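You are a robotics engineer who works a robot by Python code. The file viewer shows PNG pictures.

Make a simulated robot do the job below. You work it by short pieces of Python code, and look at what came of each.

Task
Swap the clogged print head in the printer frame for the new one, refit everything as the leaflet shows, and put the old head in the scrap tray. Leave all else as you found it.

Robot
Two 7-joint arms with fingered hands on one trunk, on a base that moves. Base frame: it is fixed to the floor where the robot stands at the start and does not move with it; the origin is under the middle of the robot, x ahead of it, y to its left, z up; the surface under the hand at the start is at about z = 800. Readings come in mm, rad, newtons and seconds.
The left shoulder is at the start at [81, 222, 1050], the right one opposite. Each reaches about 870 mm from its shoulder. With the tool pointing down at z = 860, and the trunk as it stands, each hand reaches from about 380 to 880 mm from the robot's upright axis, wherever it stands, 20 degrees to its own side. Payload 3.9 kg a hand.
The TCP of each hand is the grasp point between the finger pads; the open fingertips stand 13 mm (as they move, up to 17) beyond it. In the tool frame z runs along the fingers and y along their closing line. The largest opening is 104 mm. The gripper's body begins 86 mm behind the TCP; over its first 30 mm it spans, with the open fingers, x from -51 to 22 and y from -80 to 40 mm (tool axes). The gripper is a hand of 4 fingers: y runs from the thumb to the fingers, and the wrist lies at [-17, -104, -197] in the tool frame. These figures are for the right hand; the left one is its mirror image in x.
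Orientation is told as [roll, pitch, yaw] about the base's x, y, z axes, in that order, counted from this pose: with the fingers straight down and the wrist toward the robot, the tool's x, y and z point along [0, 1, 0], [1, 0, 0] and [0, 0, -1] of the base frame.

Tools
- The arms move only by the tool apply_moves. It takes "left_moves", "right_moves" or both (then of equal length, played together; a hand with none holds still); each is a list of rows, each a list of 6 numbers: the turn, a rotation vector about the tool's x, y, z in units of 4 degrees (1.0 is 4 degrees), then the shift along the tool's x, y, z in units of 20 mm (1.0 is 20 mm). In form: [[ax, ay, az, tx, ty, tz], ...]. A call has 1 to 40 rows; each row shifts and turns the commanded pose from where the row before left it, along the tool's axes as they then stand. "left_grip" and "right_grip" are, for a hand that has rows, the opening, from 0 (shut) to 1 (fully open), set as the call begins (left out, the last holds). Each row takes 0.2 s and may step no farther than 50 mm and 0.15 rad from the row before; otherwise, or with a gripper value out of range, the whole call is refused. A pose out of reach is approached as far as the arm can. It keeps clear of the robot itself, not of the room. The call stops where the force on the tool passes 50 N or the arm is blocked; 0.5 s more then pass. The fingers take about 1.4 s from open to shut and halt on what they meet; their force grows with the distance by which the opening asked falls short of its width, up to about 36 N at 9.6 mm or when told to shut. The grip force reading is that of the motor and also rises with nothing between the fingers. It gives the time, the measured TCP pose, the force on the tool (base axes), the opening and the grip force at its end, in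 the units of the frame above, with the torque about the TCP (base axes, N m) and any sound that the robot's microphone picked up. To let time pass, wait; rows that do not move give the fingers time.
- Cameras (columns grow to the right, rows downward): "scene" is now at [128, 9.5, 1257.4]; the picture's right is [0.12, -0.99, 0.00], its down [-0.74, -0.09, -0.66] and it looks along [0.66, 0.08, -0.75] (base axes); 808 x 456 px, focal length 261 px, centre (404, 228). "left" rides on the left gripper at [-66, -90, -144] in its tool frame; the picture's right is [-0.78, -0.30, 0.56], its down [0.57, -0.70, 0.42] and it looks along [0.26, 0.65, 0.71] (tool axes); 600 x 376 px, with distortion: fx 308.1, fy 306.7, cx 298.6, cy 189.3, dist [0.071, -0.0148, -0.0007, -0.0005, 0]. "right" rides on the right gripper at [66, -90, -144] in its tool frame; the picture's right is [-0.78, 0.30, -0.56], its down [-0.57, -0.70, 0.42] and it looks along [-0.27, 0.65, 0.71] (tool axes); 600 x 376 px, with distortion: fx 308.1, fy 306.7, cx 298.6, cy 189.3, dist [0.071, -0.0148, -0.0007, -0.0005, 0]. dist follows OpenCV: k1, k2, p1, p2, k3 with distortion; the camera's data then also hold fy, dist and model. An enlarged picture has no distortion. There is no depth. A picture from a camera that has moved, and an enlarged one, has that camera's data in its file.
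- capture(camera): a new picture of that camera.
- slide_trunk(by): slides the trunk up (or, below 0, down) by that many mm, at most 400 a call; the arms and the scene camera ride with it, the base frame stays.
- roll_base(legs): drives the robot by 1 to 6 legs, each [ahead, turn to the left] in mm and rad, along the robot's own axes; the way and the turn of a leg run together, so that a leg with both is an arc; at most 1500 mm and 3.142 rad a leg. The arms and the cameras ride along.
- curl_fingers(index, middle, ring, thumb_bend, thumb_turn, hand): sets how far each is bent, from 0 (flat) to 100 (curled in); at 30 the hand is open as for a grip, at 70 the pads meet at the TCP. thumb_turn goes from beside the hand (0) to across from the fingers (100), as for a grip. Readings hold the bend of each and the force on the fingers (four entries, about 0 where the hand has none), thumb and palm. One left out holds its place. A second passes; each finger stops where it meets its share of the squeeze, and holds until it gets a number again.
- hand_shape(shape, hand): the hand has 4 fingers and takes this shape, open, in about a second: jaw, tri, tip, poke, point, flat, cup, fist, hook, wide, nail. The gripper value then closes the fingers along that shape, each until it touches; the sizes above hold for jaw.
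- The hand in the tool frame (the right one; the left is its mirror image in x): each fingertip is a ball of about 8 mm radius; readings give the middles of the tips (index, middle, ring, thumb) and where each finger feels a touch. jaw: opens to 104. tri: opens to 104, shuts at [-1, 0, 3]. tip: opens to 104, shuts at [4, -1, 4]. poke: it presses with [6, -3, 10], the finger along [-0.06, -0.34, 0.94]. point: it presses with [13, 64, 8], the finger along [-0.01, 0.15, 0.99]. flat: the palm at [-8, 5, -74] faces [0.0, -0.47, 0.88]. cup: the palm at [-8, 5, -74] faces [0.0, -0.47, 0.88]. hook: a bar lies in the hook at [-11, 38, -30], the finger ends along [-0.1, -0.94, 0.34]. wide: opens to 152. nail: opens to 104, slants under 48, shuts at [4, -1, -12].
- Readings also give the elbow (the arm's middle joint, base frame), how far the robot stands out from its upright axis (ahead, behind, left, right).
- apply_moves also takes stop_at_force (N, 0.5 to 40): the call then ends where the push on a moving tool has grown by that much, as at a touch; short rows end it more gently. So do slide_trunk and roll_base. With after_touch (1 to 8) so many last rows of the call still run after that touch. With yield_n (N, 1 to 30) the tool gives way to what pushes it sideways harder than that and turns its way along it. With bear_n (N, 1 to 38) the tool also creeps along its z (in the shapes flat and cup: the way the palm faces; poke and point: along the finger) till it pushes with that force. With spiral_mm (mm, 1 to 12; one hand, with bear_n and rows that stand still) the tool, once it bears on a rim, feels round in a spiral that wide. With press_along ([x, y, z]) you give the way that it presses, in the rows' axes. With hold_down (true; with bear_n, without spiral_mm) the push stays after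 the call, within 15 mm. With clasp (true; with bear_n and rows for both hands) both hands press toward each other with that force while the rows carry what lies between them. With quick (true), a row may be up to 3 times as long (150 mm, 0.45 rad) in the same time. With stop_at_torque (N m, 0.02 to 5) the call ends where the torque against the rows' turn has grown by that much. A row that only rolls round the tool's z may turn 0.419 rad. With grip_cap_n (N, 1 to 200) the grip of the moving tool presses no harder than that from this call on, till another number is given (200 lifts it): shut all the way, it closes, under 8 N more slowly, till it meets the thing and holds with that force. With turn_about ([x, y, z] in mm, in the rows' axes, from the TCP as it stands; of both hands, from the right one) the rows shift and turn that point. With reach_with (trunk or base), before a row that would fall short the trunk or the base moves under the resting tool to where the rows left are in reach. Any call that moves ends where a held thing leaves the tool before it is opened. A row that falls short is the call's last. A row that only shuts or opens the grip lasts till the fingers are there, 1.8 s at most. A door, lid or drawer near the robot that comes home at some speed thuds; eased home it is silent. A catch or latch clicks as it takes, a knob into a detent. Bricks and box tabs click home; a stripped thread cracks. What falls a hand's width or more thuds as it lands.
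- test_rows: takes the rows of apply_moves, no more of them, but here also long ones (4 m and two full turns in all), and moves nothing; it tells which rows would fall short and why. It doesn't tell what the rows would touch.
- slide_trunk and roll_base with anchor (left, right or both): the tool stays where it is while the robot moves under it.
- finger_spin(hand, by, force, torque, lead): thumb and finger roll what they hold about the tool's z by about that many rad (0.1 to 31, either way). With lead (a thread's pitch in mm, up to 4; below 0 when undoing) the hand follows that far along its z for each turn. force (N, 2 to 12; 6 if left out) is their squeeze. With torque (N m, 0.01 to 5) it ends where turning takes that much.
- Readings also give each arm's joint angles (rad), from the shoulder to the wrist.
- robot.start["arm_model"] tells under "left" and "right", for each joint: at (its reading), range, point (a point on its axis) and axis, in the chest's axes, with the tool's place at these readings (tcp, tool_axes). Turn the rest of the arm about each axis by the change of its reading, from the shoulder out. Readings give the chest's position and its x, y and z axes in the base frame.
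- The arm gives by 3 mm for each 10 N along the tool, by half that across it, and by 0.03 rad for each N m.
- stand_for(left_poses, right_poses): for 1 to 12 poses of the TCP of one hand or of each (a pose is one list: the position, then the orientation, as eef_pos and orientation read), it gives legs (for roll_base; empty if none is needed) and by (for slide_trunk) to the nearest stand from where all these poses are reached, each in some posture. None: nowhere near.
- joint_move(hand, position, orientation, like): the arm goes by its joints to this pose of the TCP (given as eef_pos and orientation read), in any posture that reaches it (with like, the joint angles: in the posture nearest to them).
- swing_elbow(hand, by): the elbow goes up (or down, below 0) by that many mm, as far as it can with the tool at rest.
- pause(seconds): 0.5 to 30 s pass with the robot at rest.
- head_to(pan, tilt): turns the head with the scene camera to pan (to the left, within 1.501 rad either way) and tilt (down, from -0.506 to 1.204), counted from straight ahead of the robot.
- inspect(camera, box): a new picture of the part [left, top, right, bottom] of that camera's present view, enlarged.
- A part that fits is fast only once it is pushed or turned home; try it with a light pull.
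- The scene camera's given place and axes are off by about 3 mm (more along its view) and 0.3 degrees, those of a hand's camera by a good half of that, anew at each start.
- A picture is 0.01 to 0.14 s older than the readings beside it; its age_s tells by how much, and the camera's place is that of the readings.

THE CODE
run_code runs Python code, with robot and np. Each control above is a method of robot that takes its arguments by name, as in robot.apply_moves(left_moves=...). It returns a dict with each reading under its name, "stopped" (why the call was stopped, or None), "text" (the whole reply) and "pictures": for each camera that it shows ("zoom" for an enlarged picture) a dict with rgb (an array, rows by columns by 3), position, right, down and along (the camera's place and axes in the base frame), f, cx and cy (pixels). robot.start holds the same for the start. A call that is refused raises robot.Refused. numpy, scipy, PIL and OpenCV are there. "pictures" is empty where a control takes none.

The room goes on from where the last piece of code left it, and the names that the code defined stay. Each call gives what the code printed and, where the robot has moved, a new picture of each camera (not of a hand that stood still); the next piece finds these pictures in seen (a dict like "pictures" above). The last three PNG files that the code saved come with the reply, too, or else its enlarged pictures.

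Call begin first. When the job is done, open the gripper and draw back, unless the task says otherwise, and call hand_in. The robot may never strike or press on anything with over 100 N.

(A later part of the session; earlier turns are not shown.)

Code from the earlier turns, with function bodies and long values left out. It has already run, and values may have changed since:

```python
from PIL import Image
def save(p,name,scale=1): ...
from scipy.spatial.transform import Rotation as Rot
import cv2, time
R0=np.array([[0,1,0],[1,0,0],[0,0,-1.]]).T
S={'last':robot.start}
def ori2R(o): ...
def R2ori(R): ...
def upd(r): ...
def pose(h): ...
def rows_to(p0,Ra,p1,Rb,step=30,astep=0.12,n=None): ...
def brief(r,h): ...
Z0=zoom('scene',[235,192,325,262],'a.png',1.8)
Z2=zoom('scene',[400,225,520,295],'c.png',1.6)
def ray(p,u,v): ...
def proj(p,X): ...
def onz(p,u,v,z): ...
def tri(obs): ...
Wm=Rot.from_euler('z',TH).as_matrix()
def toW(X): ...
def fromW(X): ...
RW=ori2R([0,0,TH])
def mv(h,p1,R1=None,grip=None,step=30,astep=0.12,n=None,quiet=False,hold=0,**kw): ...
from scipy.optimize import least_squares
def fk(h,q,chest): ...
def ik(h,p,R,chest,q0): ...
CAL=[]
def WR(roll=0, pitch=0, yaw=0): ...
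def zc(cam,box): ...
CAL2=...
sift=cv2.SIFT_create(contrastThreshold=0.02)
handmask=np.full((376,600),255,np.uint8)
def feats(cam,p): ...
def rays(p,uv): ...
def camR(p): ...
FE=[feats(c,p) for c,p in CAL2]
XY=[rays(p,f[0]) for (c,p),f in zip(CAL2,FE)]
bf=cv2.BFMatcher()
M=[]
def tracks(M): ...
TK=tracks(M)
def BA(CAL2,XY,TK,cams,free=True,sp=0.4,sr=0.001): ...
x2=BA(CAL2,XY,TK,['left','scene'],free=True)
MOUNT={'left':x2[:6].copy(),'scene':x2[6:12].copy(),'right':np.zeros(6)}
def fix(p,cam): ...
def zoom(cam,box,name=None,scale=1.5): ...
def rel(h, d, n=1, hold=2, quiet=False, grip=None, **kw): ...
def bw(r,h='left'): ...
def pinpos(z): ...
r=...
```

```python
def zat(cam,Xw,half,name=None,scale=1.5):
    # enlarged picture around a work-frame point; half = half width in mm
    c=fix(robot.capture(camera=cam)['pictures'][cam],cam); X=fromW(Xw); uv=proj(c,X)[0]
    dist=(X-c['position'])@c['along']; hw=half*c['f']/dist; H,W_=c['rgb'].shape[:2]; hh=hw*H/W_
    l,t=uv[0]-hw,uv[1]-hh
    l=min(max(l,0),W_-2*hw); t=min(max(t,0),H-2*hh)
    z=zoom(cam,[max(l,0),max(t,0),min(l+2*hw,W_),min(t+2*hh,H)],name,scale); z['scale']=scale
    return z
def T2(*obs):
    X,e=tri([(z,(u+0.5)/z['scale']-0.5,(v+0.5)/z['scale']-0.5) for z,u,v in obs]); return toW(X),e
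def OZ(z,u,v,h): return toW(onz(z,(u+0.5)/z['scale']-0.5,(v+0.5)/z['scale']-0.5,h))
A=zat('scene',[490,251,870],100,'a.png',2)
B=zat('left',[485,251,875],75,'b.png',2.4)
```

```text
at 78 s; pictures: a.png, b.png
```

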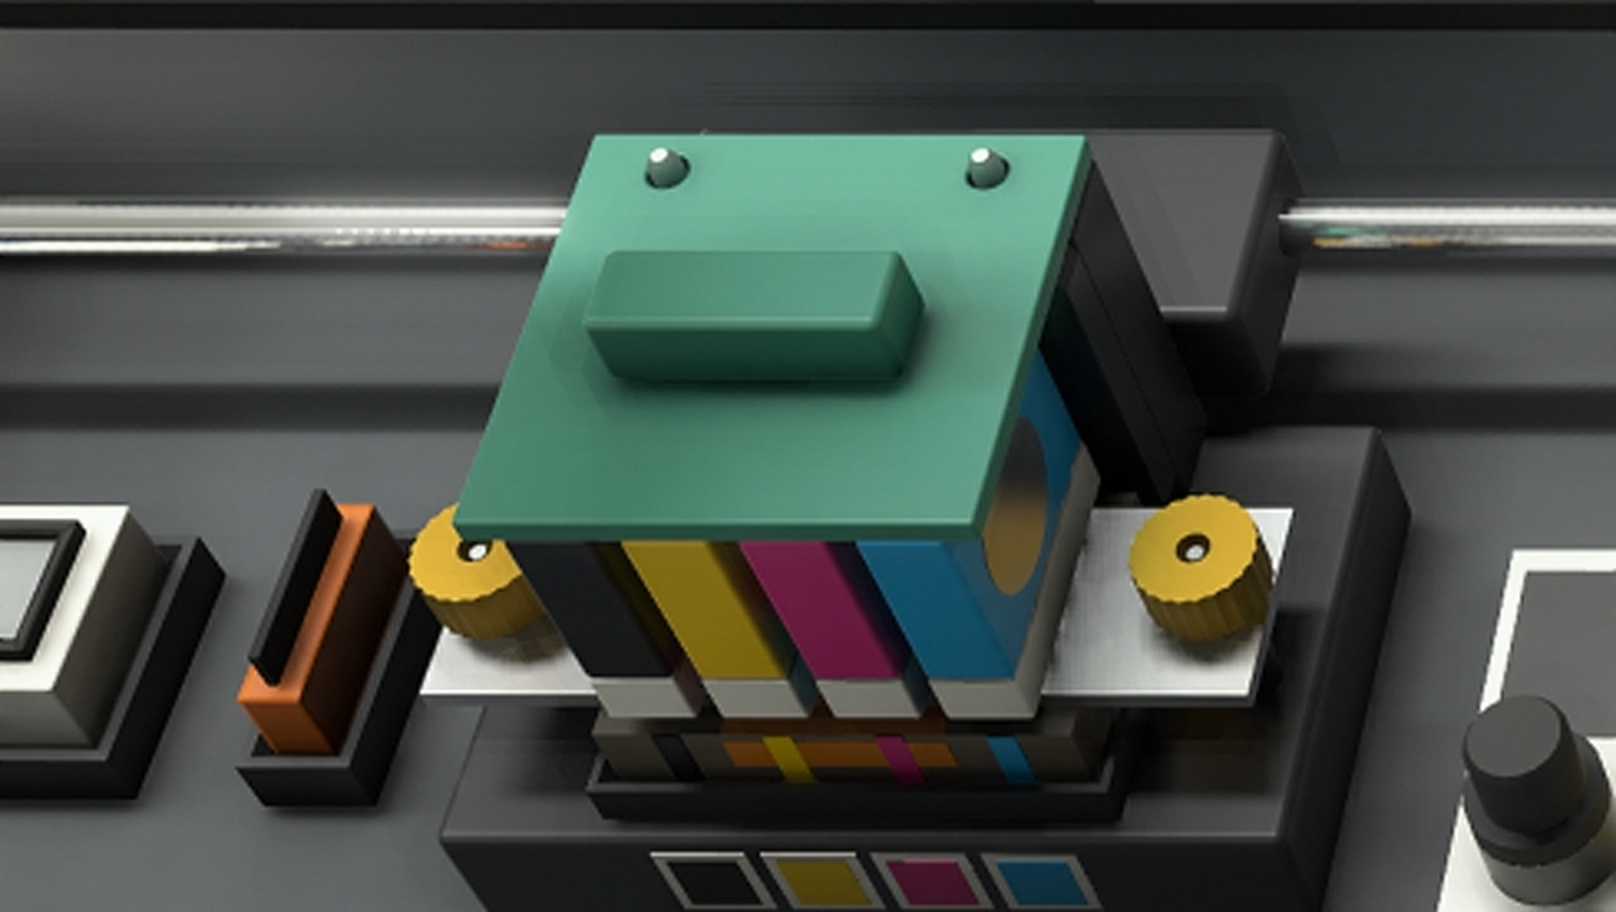

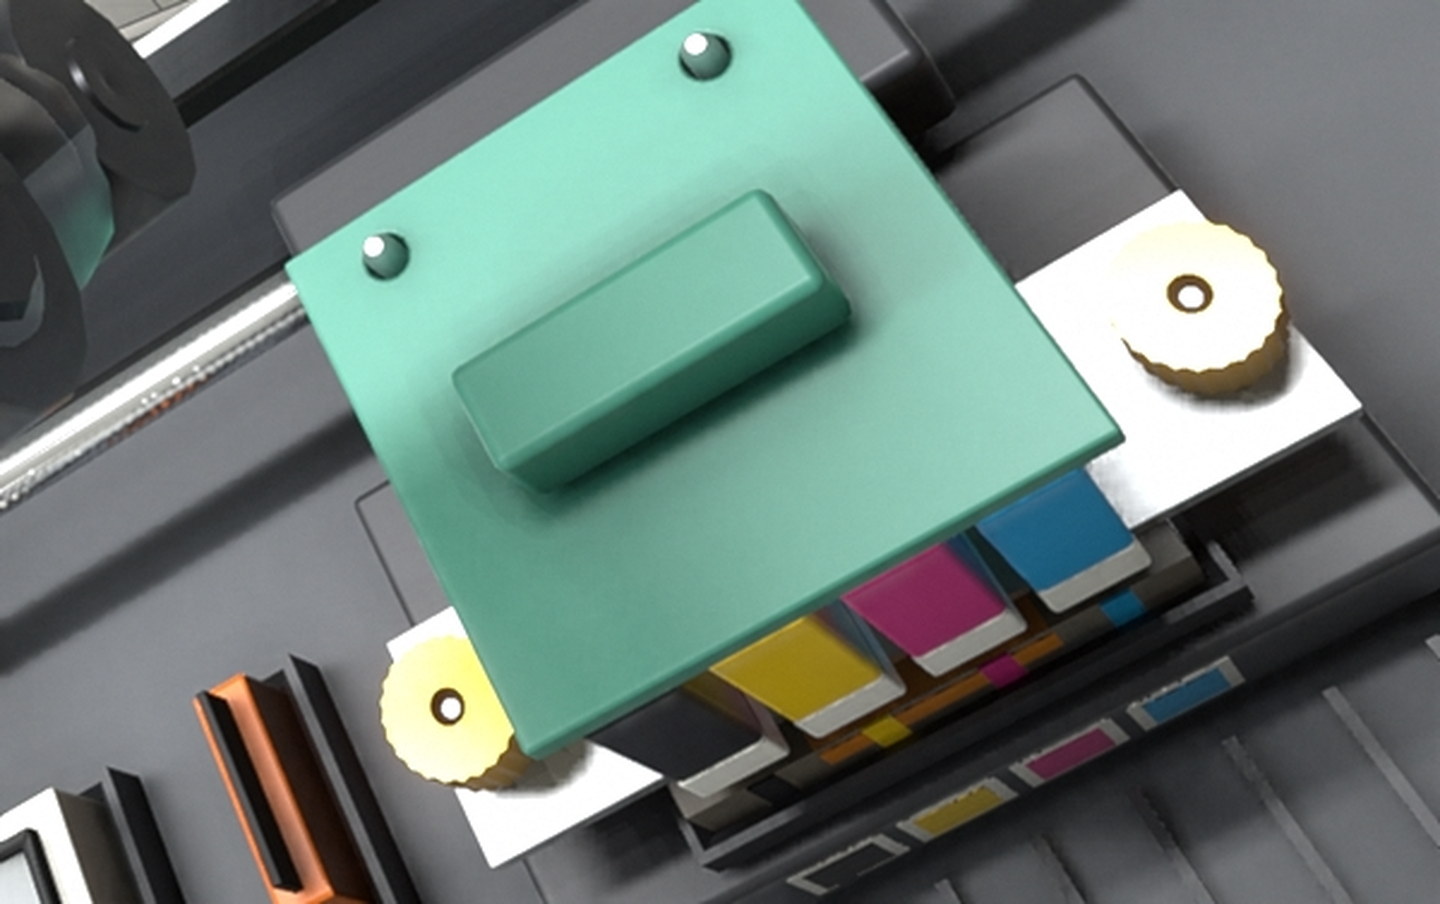

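```python
pp={'covBL':((595,135),(285,266)),'covFL':((455,523),(526,750)),'covFR':((973,523),(1119,433)),'pinL':((659,154),(373,246)),'pinR':((980,154),(695,43)),
'hFL':((586,322),(503,466)),'hFR':((872,322),(820,281)),'hBR':((897,253),(762,190)),'hBL':((611,253),(453,375)),'studL':((477,551),(450,709)),'studR':((1194,552),(1191,297)),
'plFL':((420,694),(492,865)),'plFR':((1248,694),(1362,406)),'plBR':((1293,508),(1180,190)),'cyanFLbot':((947,718),(1057,612)),'cyanFRbot':((1035,718),(1150,565)),'blackFLbot':((610,717),(686,797)),
'yelFLbot':((722,717),(814,738)),'magFLbot':((834,717),(936,676)),'pocketFL':((587,791),(700,862)),'pocketFR':((1108,791),(1246,587)),'carrBR':((1378,428),(1077,73))}
G={}
for k,(a,b) in pp.items():
    G[k],e=T2((A,*a),(B,*b)); print(k,G[k],e)
```

```text
covBL [522.29 280.25 891.28] [0.53, 0.53]
covFL [464.83 279.74 891.56] [0.47, 0.47]
covFR [464.83 218.69 891.27] [0.61, 0.61]
pinL [516.87 269.58 894.53] [0.51, 0.51]
pinR [516.92 229.56 894.6 ] [0.41, 0.41]
hFL [485.06 266.28 903.58] [0.56, 0.56]
hFR [485.06 232.15 903.61] [0.49, 0.49]
hBR [495.58 231.94 903.14] [0.4, 0.4]
hBL [495.87 266.71 902.65] [0.48, 0.48]
studL [481.86 293.95 859.04] [0.57, 0.57]
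studR [482.38 204.48 858.07] [0.43, 0.43]
plFL [468.26 300.62 847.8 ] [0.41, 0.41]
plFR [468.58 197.45 847.11] [0.46, 0.46]
plBR [496.34 197.57 846.78] [0.4, 0.4]
cyanFLbot [464.35 233.59 848.53] [0.39, 0.39]
cyanFRbot [464.62 223.13 847.71] [0.65, 0.65]
blackFLbot [466.09 277.46 845.43] [0.85, 0.85]
yelFLbot [464.54 261.81 848.3 ] [0.54, 0.54]
magFLbot [464.16 247.45 849.05] [0.42, 0.42]
pocketFL [461.58 281.88 835.64] [0.44, 0.44]
pocketFR [461.47 216.55 835.41] [0.69, 0.69]
carrBR [522.04 196.07 826.92] [0.48, 0.48]
at 78 s; pictures: none, as the robot has not moved
```

```python
C=zoom('scene',[440,60,700,456],'a.png',2); C['scale']=2
D=zoom('right',[100,100,600,376],'b.png',2); D['scale']=2
```

```text
at 78 s; pictures: a.png, b.png
```

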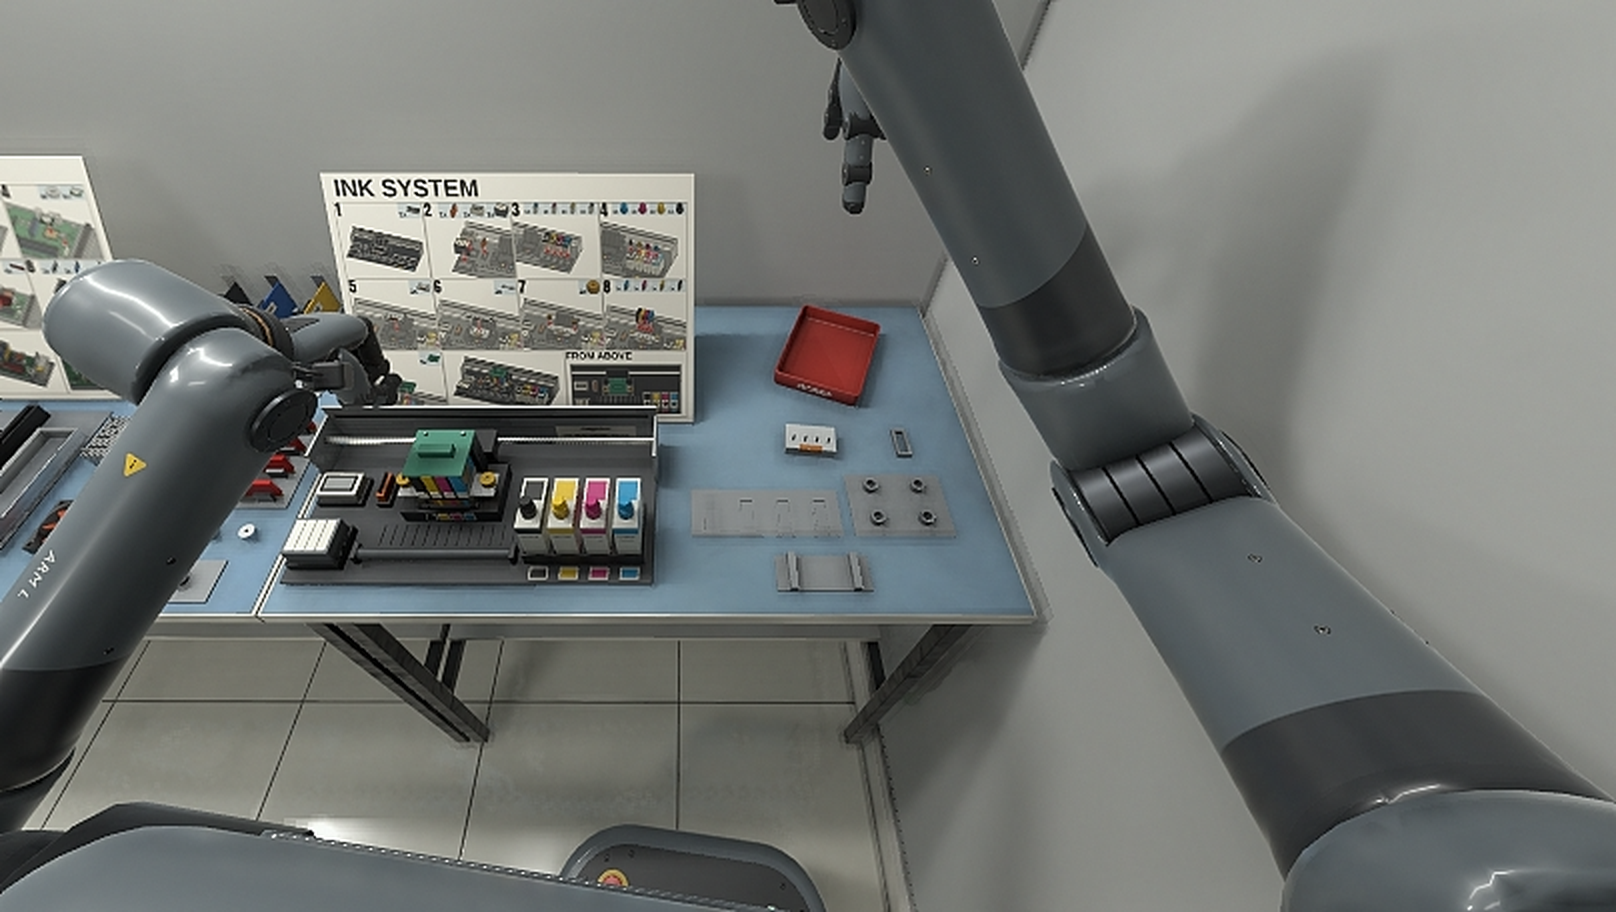

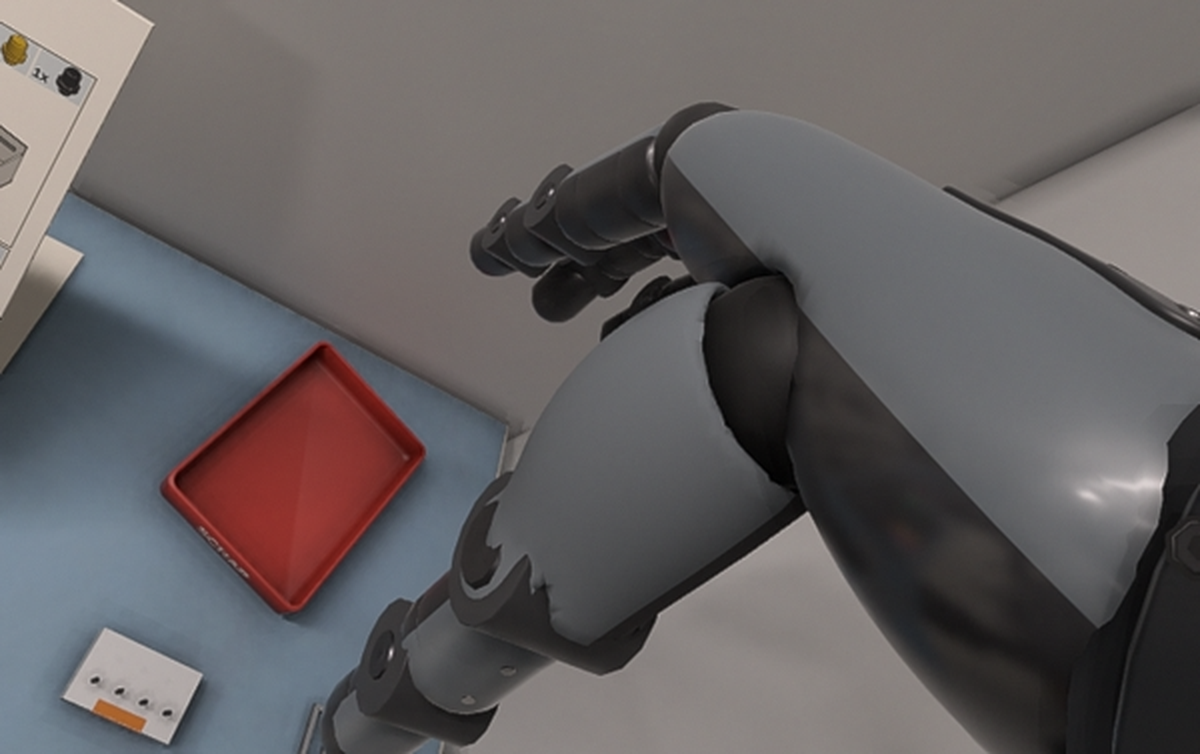

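```python
def vert(z,u,v):
    o,d=ray(z,(u+.5)/z['scale']-.5,(v+.5)/z['scale']-.5); return toW(o),toW(d)
o1,d1=vert(C,1035,40); o2,d2=vert(D,1100,152)
s=np.linalg.solve(np.c_[d1[:2],-d2[:2]],(o2-o1)[:2]); print('corner',o1+s[0]*d1)
print('leaflet top right',T2((C,694,174),(D,153,24)))
print('table BR',T2((C,920,306),(D,508,424)))
print('wall foot',OZ(C,868,760,0),OZ(C,890,870,0),OZ(C,888,760,100),OZ(C,912,870,100))
for k in ('right_elbow','right_eef_pos'): print(k,toW(S['last'][k]))
```

```text
corner [ 835.21 -383.2  1172.41]
leaflet top right (array([ 753.76,  -17.79, 1062.27]), [0.1, 0.1])
table BR (array([ 835.42, -367.53,  797.94]), [1.45, 1.45])
wall foot [ 369.67 -376.93    0.  ] [ 196.14 -382.56    0.  ] [ 352.55 -388.38  100.  ] [ 191.34 -393.45  100.  ]
right_elbow [ 319.65 -293.22 1093.7 ]
right_eef_pos [ 599.67 -146.33 1161.  ]
at 78 s; pictures: none, as the robot has not moved
```

```python
print('rests:')
for n,(z,u,v,h) in {'slot1 BL':(Z2,165,168,801),'slot1 FR':(Z2,236,313,801),'slot4 BL':(Z2,757,168,801),'slot4 FR':(Z2,849,313,801),'rail1 BL':(Z2,625,415,808),'rail1 FR':(Z2,694,595,808),'rail2 BL':(Z2,964,415,808),'rail2 FR':(Z2,1050,595,808),'ring1':(Z2,1067,82,808),'ring3':(Z2,1117,237,808)}.items():
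    print(n,toW(onz(fix(z,'scene'),u/1.6,v/1.6,h)))
def path_rows(h,pts,step=30):
    p,R=pose(h); rows=[]
    for t,R1 in pts:
        p1=fromW(t); rows+=rows_to(p,R,p1,R1,step); p,R=p1,R1
    return rows
def test(h,pts,step=50):
    r=robot.test_rows(**{h+'_moves':path_rows(h,pts,step)}); return r['text'].split('\n')[0]
for k,t in {'cover':(550,-70,812),'d1':(477,-35,835),'d4':(477,-165,835),'nut':(465,-215,815),'plate':(400,-152,812),'head':(570,-160,812),'scrap':(690,-190,815)}.items():
    print(k,test('left',[((490,250,940),RW),((t[0],t[1],940),RW),(t,RW)]))
```

```text
rests:
slot1 BL [490.57 -30.57 801.  ]
slot1 FR [452.76 -44.15 801.  ]
slot4 BL [ 490.74 -156.84  801.  ]
slot4 FR [ 452.93 -169.26  801.  ]
rail1 BL [ 423.52 -118.46  808.  ]
rail1 FR [ 383.93 -125.87  808.  ]
rail2 BL [ 423.61 -184.58  808.  ]
rail2 FR [ 384.01 -191.86  808.  ]
ring1 [ 508.97 -225.45  808.  ]
ring3 [ 467.11 -225.53  808.  ]
cover every row is in reach
d1 every row is in reach
d4 left hand would fall short: row 10 (row 10: the arm would meet the other arm; short by 16.0 mm and 0.0 rad; another posture of the arm reaches the last pose; with reach_with the robot looks for a place from which the rows are in reach)
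nut left hand would fall short: row 10, 11 (row 10: the arm would meet the other arm; short by 22.0 mm and 0.0 rad; another posture of the arm reaches the last pose; with reach_with the robot looks for a place from which the rows are in reach)
plate left hand would fall short: row 10 (row 10: the arm would meet the other arm; short by 6.0 mm and 0.0 rad; another posture of the arm reaches the last pose; with reach_with the robot looks for a place from which the rows are in reach)
head every row is in reach
scrap left hand would fall short: row 10, 11 (row 10: the arm would meet the other arm; short by 37.0 mm and 0.0 rad; another posture of the arm reaches the last pose; with reach_with the robot looks for a place from which the rows are in reach)
at 78 s; pictures: scene
```

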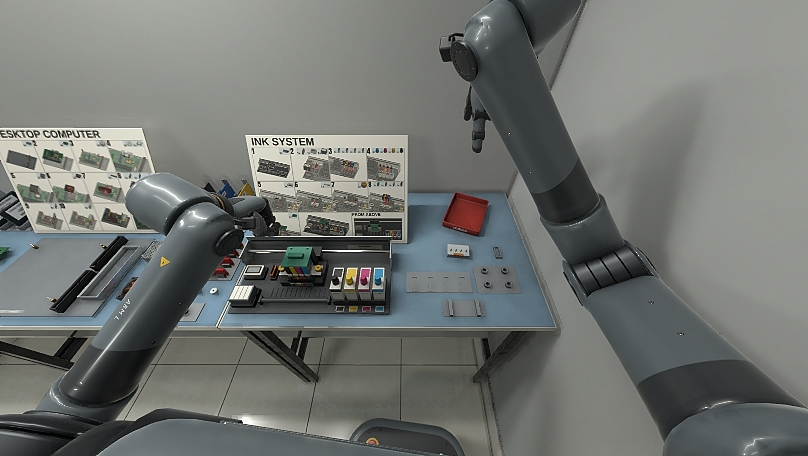

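```python
def go(t,R=None,grip=None,h='left',step=30,hold=2,quiet=False,n=None,**kw):
    r=mv(h,fromW(t),RW if R is None else R,grip=grip,step=step,hold=hold,quiet=True,n=n,**kw)
    if not quiet: bw(r,h)
    return r
def tips(h='left'):
    p,R=pose(h); return toW(p+np.array(S['last'][h+'_fingertips'])@R.T)
def grip(g,h='left',n=1,**kw):
    r=upd(robot.apply_moves(**{h+'_moves':[[0]*6]*n,h+'_grip':g},**kw)); bw(r,h); return r
r=upd(robot.hand_shape(shape='tri',hand='left'))
grip(0.28)
go([490.4,248.2,930]); go([490.4,248.2,925])
print(tips())
def look(X,half=70,cams=('scene','left'),names='abc'):
    out=[]
    for c,n in zip(cams,names):
        out.append(zat(c,X,max(half,100) if c=='scene' else half,n+'.png',1.7 if c=='scene' else 2))
    return out
def mark(z,pts,name,col=(255,0,0),segs=(),circ=0):
    im=Image.fromarray(np.asarray(z['rgb']).astype('uint8')); s=z['scale']; im=np.array(im.resize((int(im.width*s),int(im.height*s)),Image.LANCZOS))
    P=lambda X:(proj(z,fromW(np.array(X,float)))+0.5)*s-0.5
    for X in pts:
        u=P([X])[0]; cv2.drawMarker(im,(int(round(u[0])),int(round(u[1]))),col,cv2.MARKER_CROSS,12,1)
        if circ: cv2.circle(im,(int(round(u[0])),int(round(u[1]))),int(circ*s*z['f']/((fromW(X)-z['position'])@z['along'])),col,1)
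    for a,b in segs:
        u=P([a,b]); cv2.line(im,tuple((u[0]*16).astype(int)),tuple((u[1]*16).astype(int)),(0,255,0),1,cv2.LINE_AA,4)
    Image.fromarray(im).save(name)
A,B=look([490,249,910])
mark(A,tips()[[0,1,3]],'a.png',circ=8); mark(B,tips()[[0,1,3]],'b.png',circ=8)
```

```text
l t80.8 W [491.7 289.8 968.9] o(mrad) [-4. -9.  6.] F [ 1.   0.1 -1. ] gap 28.4 gF 0.0   
l t82.0 W [488.7 248.9 929.9] o(mrad) [ 1.  5. -2.] F [-0.9  0.3  0.1] gap 30.0 gF 0.1   
l t82.7 W [492.2 249.  925.5] o(mrad) [-1.  3. -4.] F [-0.7  0.7  0.4] gap 30.0 gF 0.0   
[[513.29 239.63 920.85]
 [514.28 260.23 922.02]
 [485.43 278.9  979.39]
 [468.94 248.71 923.37]]
at 83 s; pictures: scene, left, a.png, b.png
```

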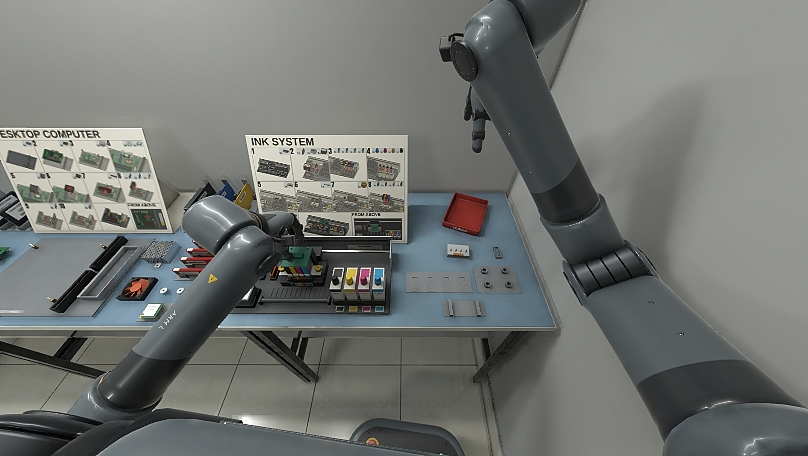

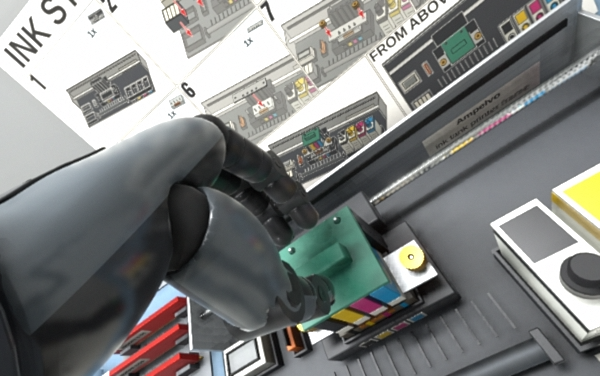

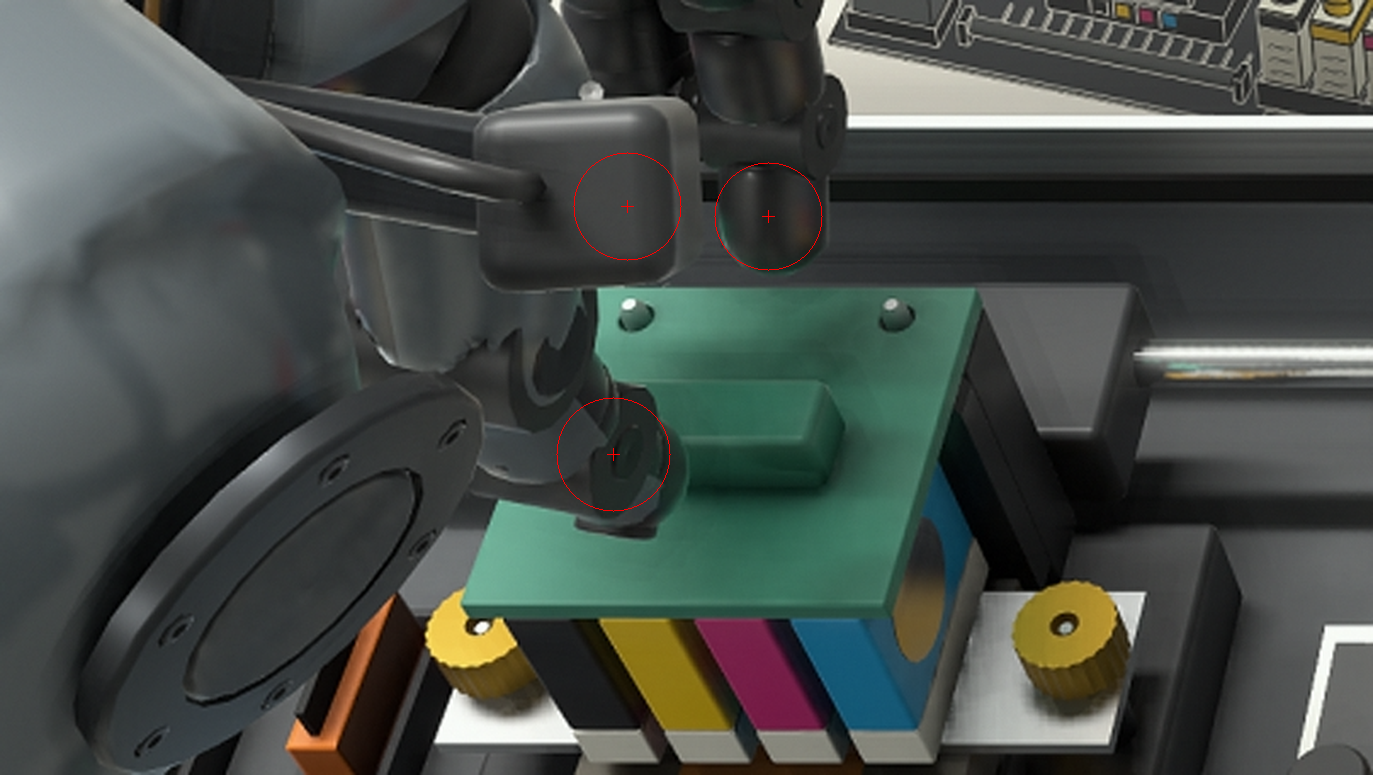

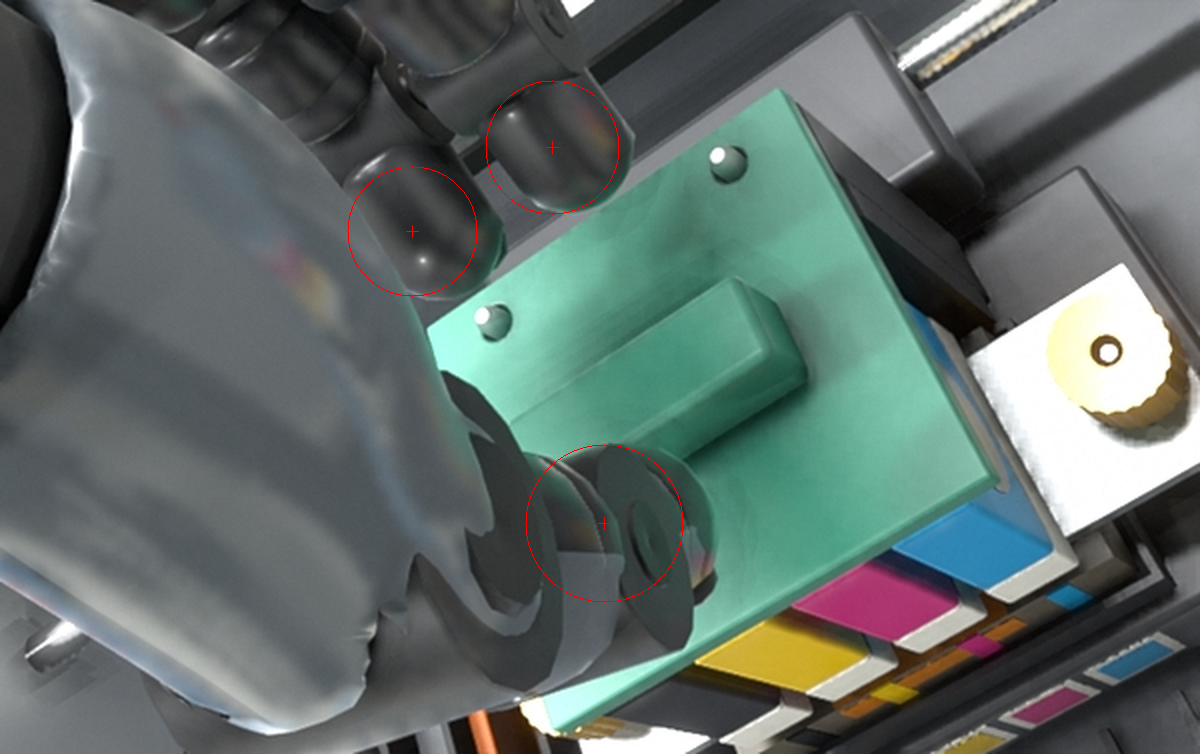

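```python
def oerr(h='left',R=None):
    return Rot.from_matrix((RW if R is None else R)@pose(h)[1].T).as_rotvec()
def gow(t,R=None,h='left',step=30,hold=2,quiet=False,atol=0.008,grip=None,gain=1.0,n=None,**kw):
    # go to a work-frame point; the orientation is corrected only where it is off by more than atol
    p,Rn=pose(h); Rt=RW if R is None else R
    if np.linalg.norm(oerr(h,Rt))<atol: Rt=Rn
    r=mv(h,p+gain*(fromW(t)-p),Rt,grip=grip,step=step,hold=hold,quiet=True,n=n,**kw)
    if not quiet: bw(r,h)
    return r
def settle(t,R=None,h='left',tol=0.9,it=3,**kw):
    for i in range(it):
        if np.linalg.norm(toW(pose(h)[0])-t)<tol and np.linalg.norm(oerr(h,R))<0.008: break
        r=gow(t,R,h,gain=0.75,quiet=True,**kw)
    bw(S['last'],h)
def cur(h='left'): return toW(pose(h)[0])
grip(0.22)
settle([490.4,248.7,918])
r=rel('left',[0,0,-13],n=5,stop_at_force=3)
print(tips(),r['left_finger forces'])
A,B=look([490,249,895],60)
mark(A,tips()[[0,1,3]],'a.png',circ=8); mark(B,tips()[[0,1,3]],'b.png',circ=8)
```

```text
l t83.9 W [492.2 249.2 925.5] o(mrad) [-1.  3. -2.] F [ 0.6  0.5 -0.3] gap 23.2 gF 0.1   
l t85.3 W [490.2 248.5 917.7] o(mrad) [-1.  5. -2.] F [-0.5 -0.6 -0.1] gap 23.4 gF 0.0   
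l t87.7 W [491.1 248.  907. ] o(mrad) [-1.  5. -4.] F [0.2 1.  1.7] gap 21.7 gF 0.0 stopped in row 7 (left hand): the force on the tool changed by as much as was asked; the commanded pose now lies on the row's line, as far along as the tool got  
[[510.57 239.97 902.31]
 [510.94 258.16 902.39]
 [484.41 277.93 960.9 ]
 [471.4  247.72 904.  ]] [0.1, 0.1, 0.0, 0.0, 2.0, 0.1]
at 88 s; pictures: scene, left, a.png, b.png
```

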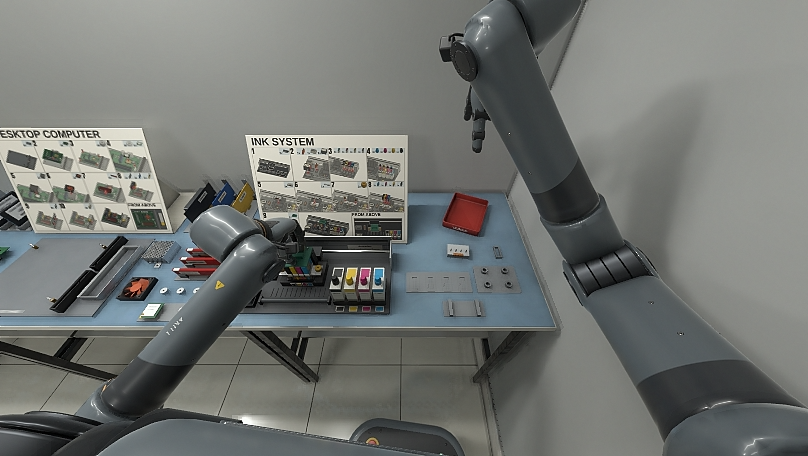

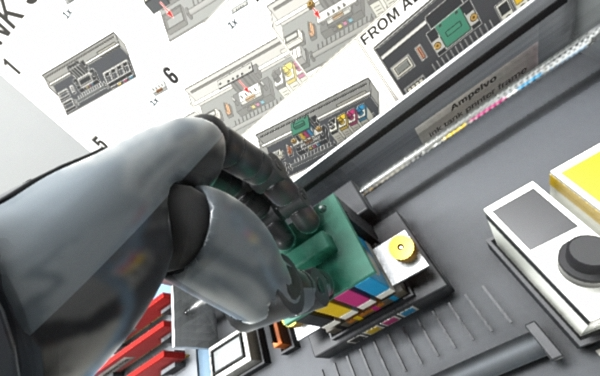

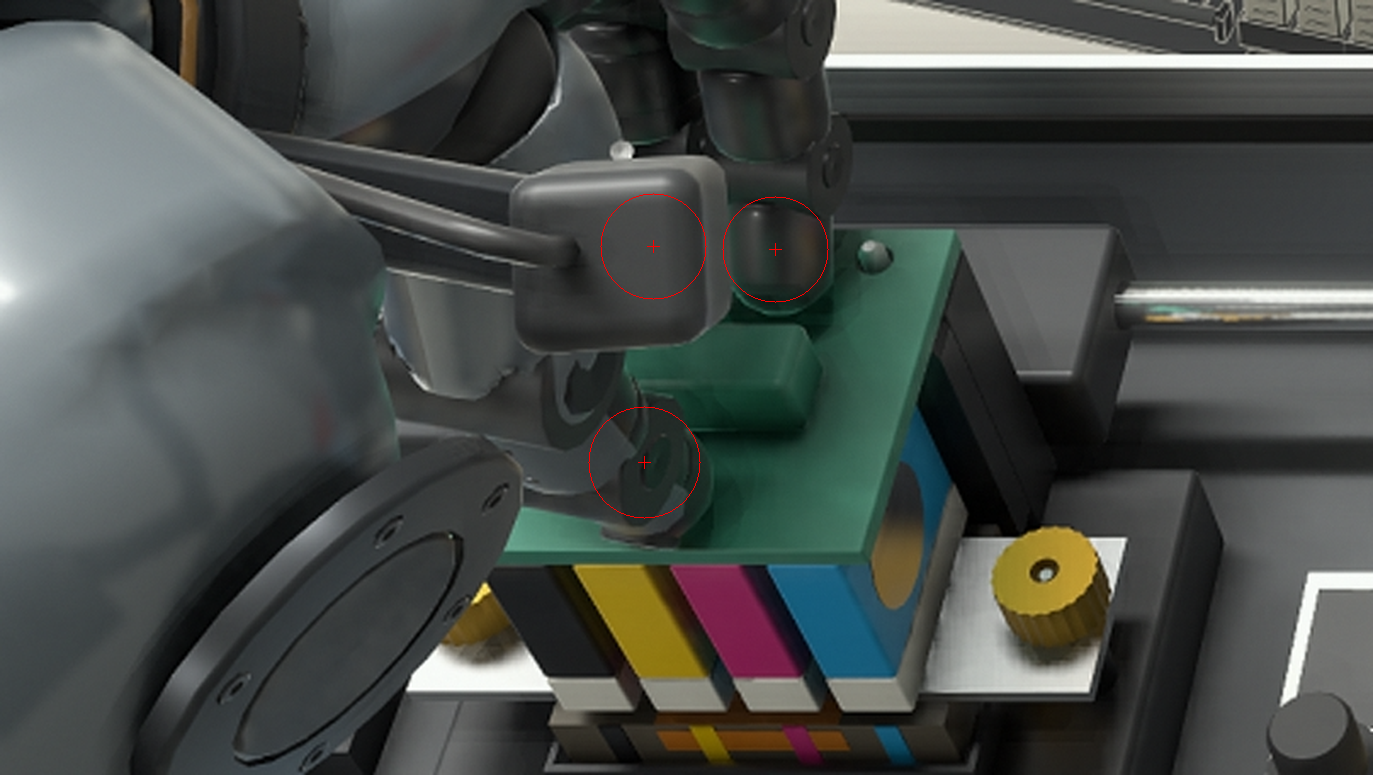

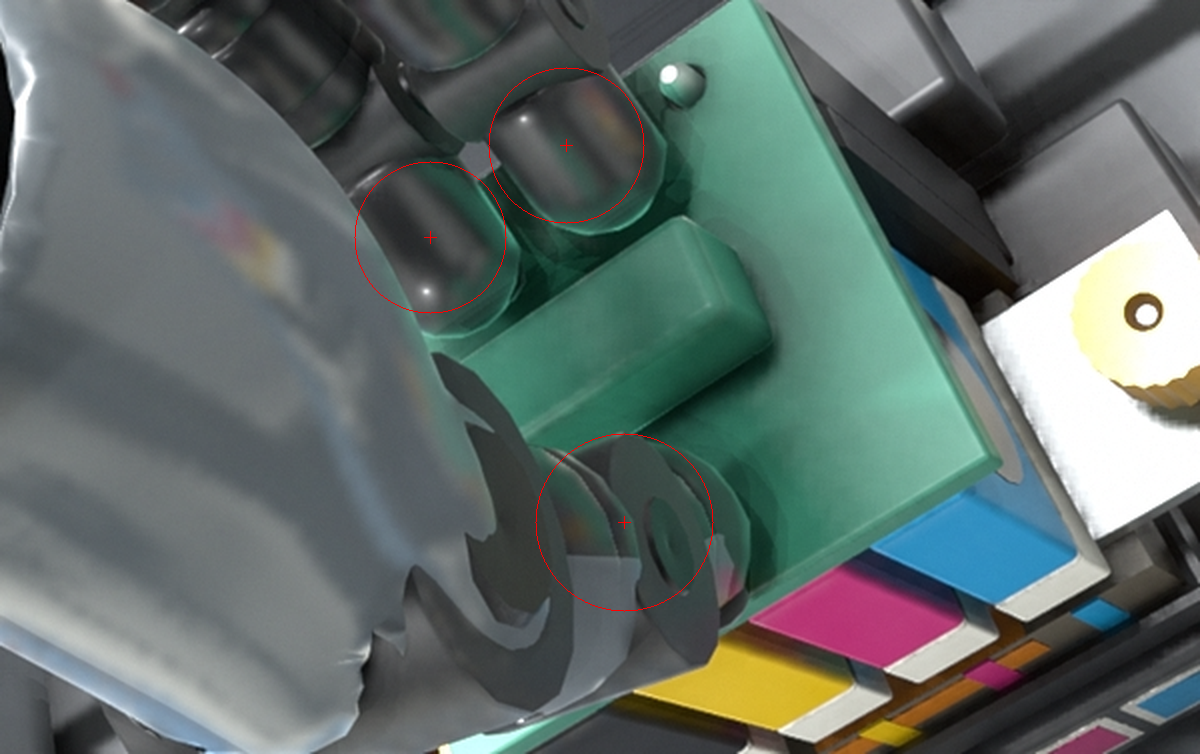

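```python
rel('left',[0,0,60],n=3)
sc=fix(seen['scene'],'scene'); cw=toW(sc['position']); print(cw)
best=None
for t in ((470,330,1080),(450,380,1120),(480,420,1150),(430,420,1100)):
    d=np.array(t)-cw; d/=np.linalg.norm(d)
    yaw=-np.arctan2(d[0],d[1]); roll=np.arcsin(d[2])
    R1=WR(roll,0,yaw); print(t,yaw,roll,toW(R1[:,0]),d, test('left',[((480,300,1040),RW),(t,R1)]))
```

```text
l t88.7 W [489.9 248.8 966.3] o(mrad) [-1.  3. -4.] F [0.2 0.1 1. ] gap 24.6 gF 0.1   
[ 127.58   -9.09 1408.41]
(470, 330, 1080) -0.7902749075393132 -0.5981841526475647 [ 0.59  0.58 -0.56] [ 0.59  0.58 -0.56] every row is in reach
(450, 380, 1120) -0.6919598286183672 -0.5186291256077957 [ 0.55  0.67 -0.5 ] [ 0.55  0.67 -0.5 ] every row is in reach
(480, 420, 1150) -0.6875979484614817 -0.4355665368188841 [ 0.58  0.7  -0.42] [ 0.58  0.7  -0.42] every row is in reach
(430, 420, 1100) -0.6139274534970215 -0.5311719842451328 [ 0.5   0.7  -0.51] [ 0.5   0.7  -0.51] every row is in reach
at 89 s; pictures: scene, left
```

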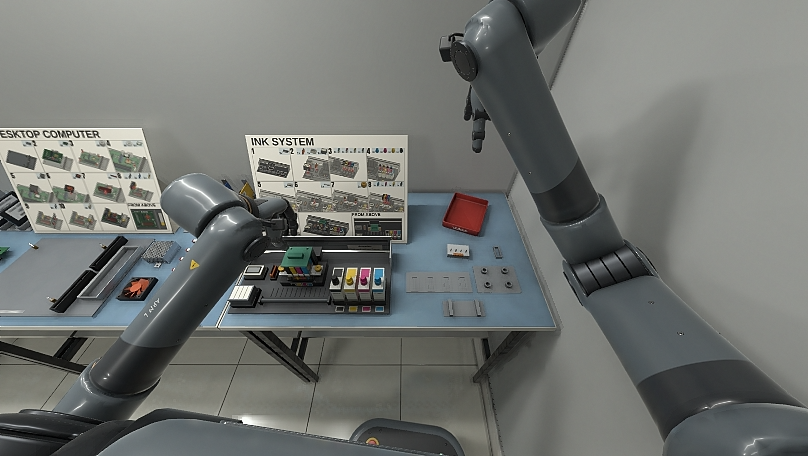

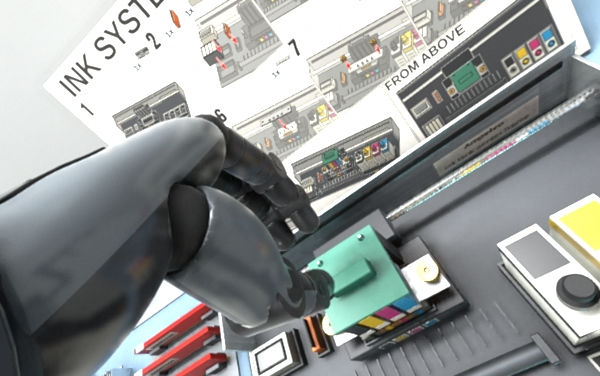

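```python
t=(430,400,1120); d=np.array(t)-cw; d/=np.linalg.norm(d); Rs=WR(np.arcsin(d[2]),0,-np.arctan2(d[0],d[1]))
go((480,300,1040)); r=go(t,Rs); print(r['left_elbow'],r['left_joint angles'])
def sideview(x0=-4,lab=''):
    p,R=pose('left'); z=zat('scene',toW(p+R@[0,0,-15]),100)
    ys=np.arange(-60,60,0.2); zs=np.arange(-55,25,0.2); Y,Z=np.meshgrid(ys,zs)
    X=p+np.stack([np.full(Y.size,x0),Y.ravel(),Z.ravel()],1)@R.T; uv=proj(z,X).astype('float32').reshape(*Y.shape,2)
    im=cv2.remap(np.asarray(z['rgb']).astype('uint8'),uv[...,0],uv[...,1],cv2.INTER_CUBIC); im=np.clip(255*(im/255.)**0.6,0,255).astype('uint8')
    for y in range(-50,60,10): cv2.line(im,(int((y+60)*5),0),(int((y+60)*5),400),(0,160,255) if y else (255,0,0),1)
    for zz in range(-50,25,10): cv2.line(im,(0,int((zz+55)*5)),(600,int((zz+55)*5)),(0,160,255) if zz else (255,0,0),1)
    for k in (0,3):
        f=S['last']['left_fingertips'][k]; cv2.circle(im,(int((f[1]+60)*5),int((f[2]+55)*5)),40,(255,255,0),1)
    cv2.putText(im,lab,(5,20),0,0.7,(255,255,255),2); return im
ims=[]
for sh,gs in (('tri',(0.4,0.27,0.12)),('tip',(0.4,0.27,0.15)),('nail',(0.4,0.27,0.15))):
    upd(robot.hand_shape(shape=sh,hand='left'))
    for g in gs:
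        grip(g,n=3); ims.append(sideview(lab='%s %.2f'%(sh,g)))
Image.fromarray(np.vstack([np.hstack(ims[i:i+3]) for i in range(0,9,3)])).save('a.png')
```

```text
l t90.0 W [ 481.5  299.2 1040.8] o(mrad) [-1.  5. -4.] F [-1.1  0.4 -0.9] gap 24.6 gF 0.0   
l t92.0 W [ 427.3  401.2 1119.3] o(mrad) [-511.   -3. -630.] F [-0.1 -0.3 -0.3] gap 24.6 gF 0.0   
[60.7, 490.0, 1093.8] [-0.15, 1.121, 0.836, 1.864, 2.004, -1.84, -0.056]
l t95.0 W [ 427.3  401.5 1118.9] o(mrad) [-511.   -2. -630.] F [-0.4 -0.3 -0.1] gap 42.0 gF 0.1   
l t96.5 W [ 427.3  401.5 1118.9] o(mrad) [-511.   -2. -630.] F [ 0.2 -0.   1. ] gap 26.2 gF 0.1   
l t97.9 W [ 427.3  401.5 1118.9] o(mrad) [-511.   -2. -630.] F [ 1.  -0.3  0.2] gap 12.0 gF 0.1   
l t100.7 W [ 427.3  401.5 1118.9] o(mrad) [-511.   -2. -630.] F [-0.2  0.2 -0.8] gap 42.3 gF 0.1   
l t102.1 W [ 427.3  401.5 1118.9] o(mrad) [-511.   -2. -630.] F [ 0.1 -0.5  0.3] gap 26.4 gF 0.1   
l t103.5 W [ 427.3  401.5 1118.9] o(mrad) [-511.   -2. -630.] F [-0.1  0.   0.5] gap 15.3 gF 0.2   
l t106.3 W [ 427.3  401.5 1118.9] o(mrad) [-511.   -2. -630.] F [-0.1  0.2 -0.4] gap 42.5 gF 0.1   
l t107.8 W [ 427.3  401.5 1118.9] o(mrad) [-511.   -2. -630.] F [-0.8 -0.   0.9] gap 27.7 gF 0.2   
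l t109.2 W [ 427.3  401.5 1118.9] o(mrad) [-511.   -2. -630.] F [-0.5  0.7 -0.4] gap 15.3 gF 0.1
at 109 s; pictures: scene, left, a.png
```

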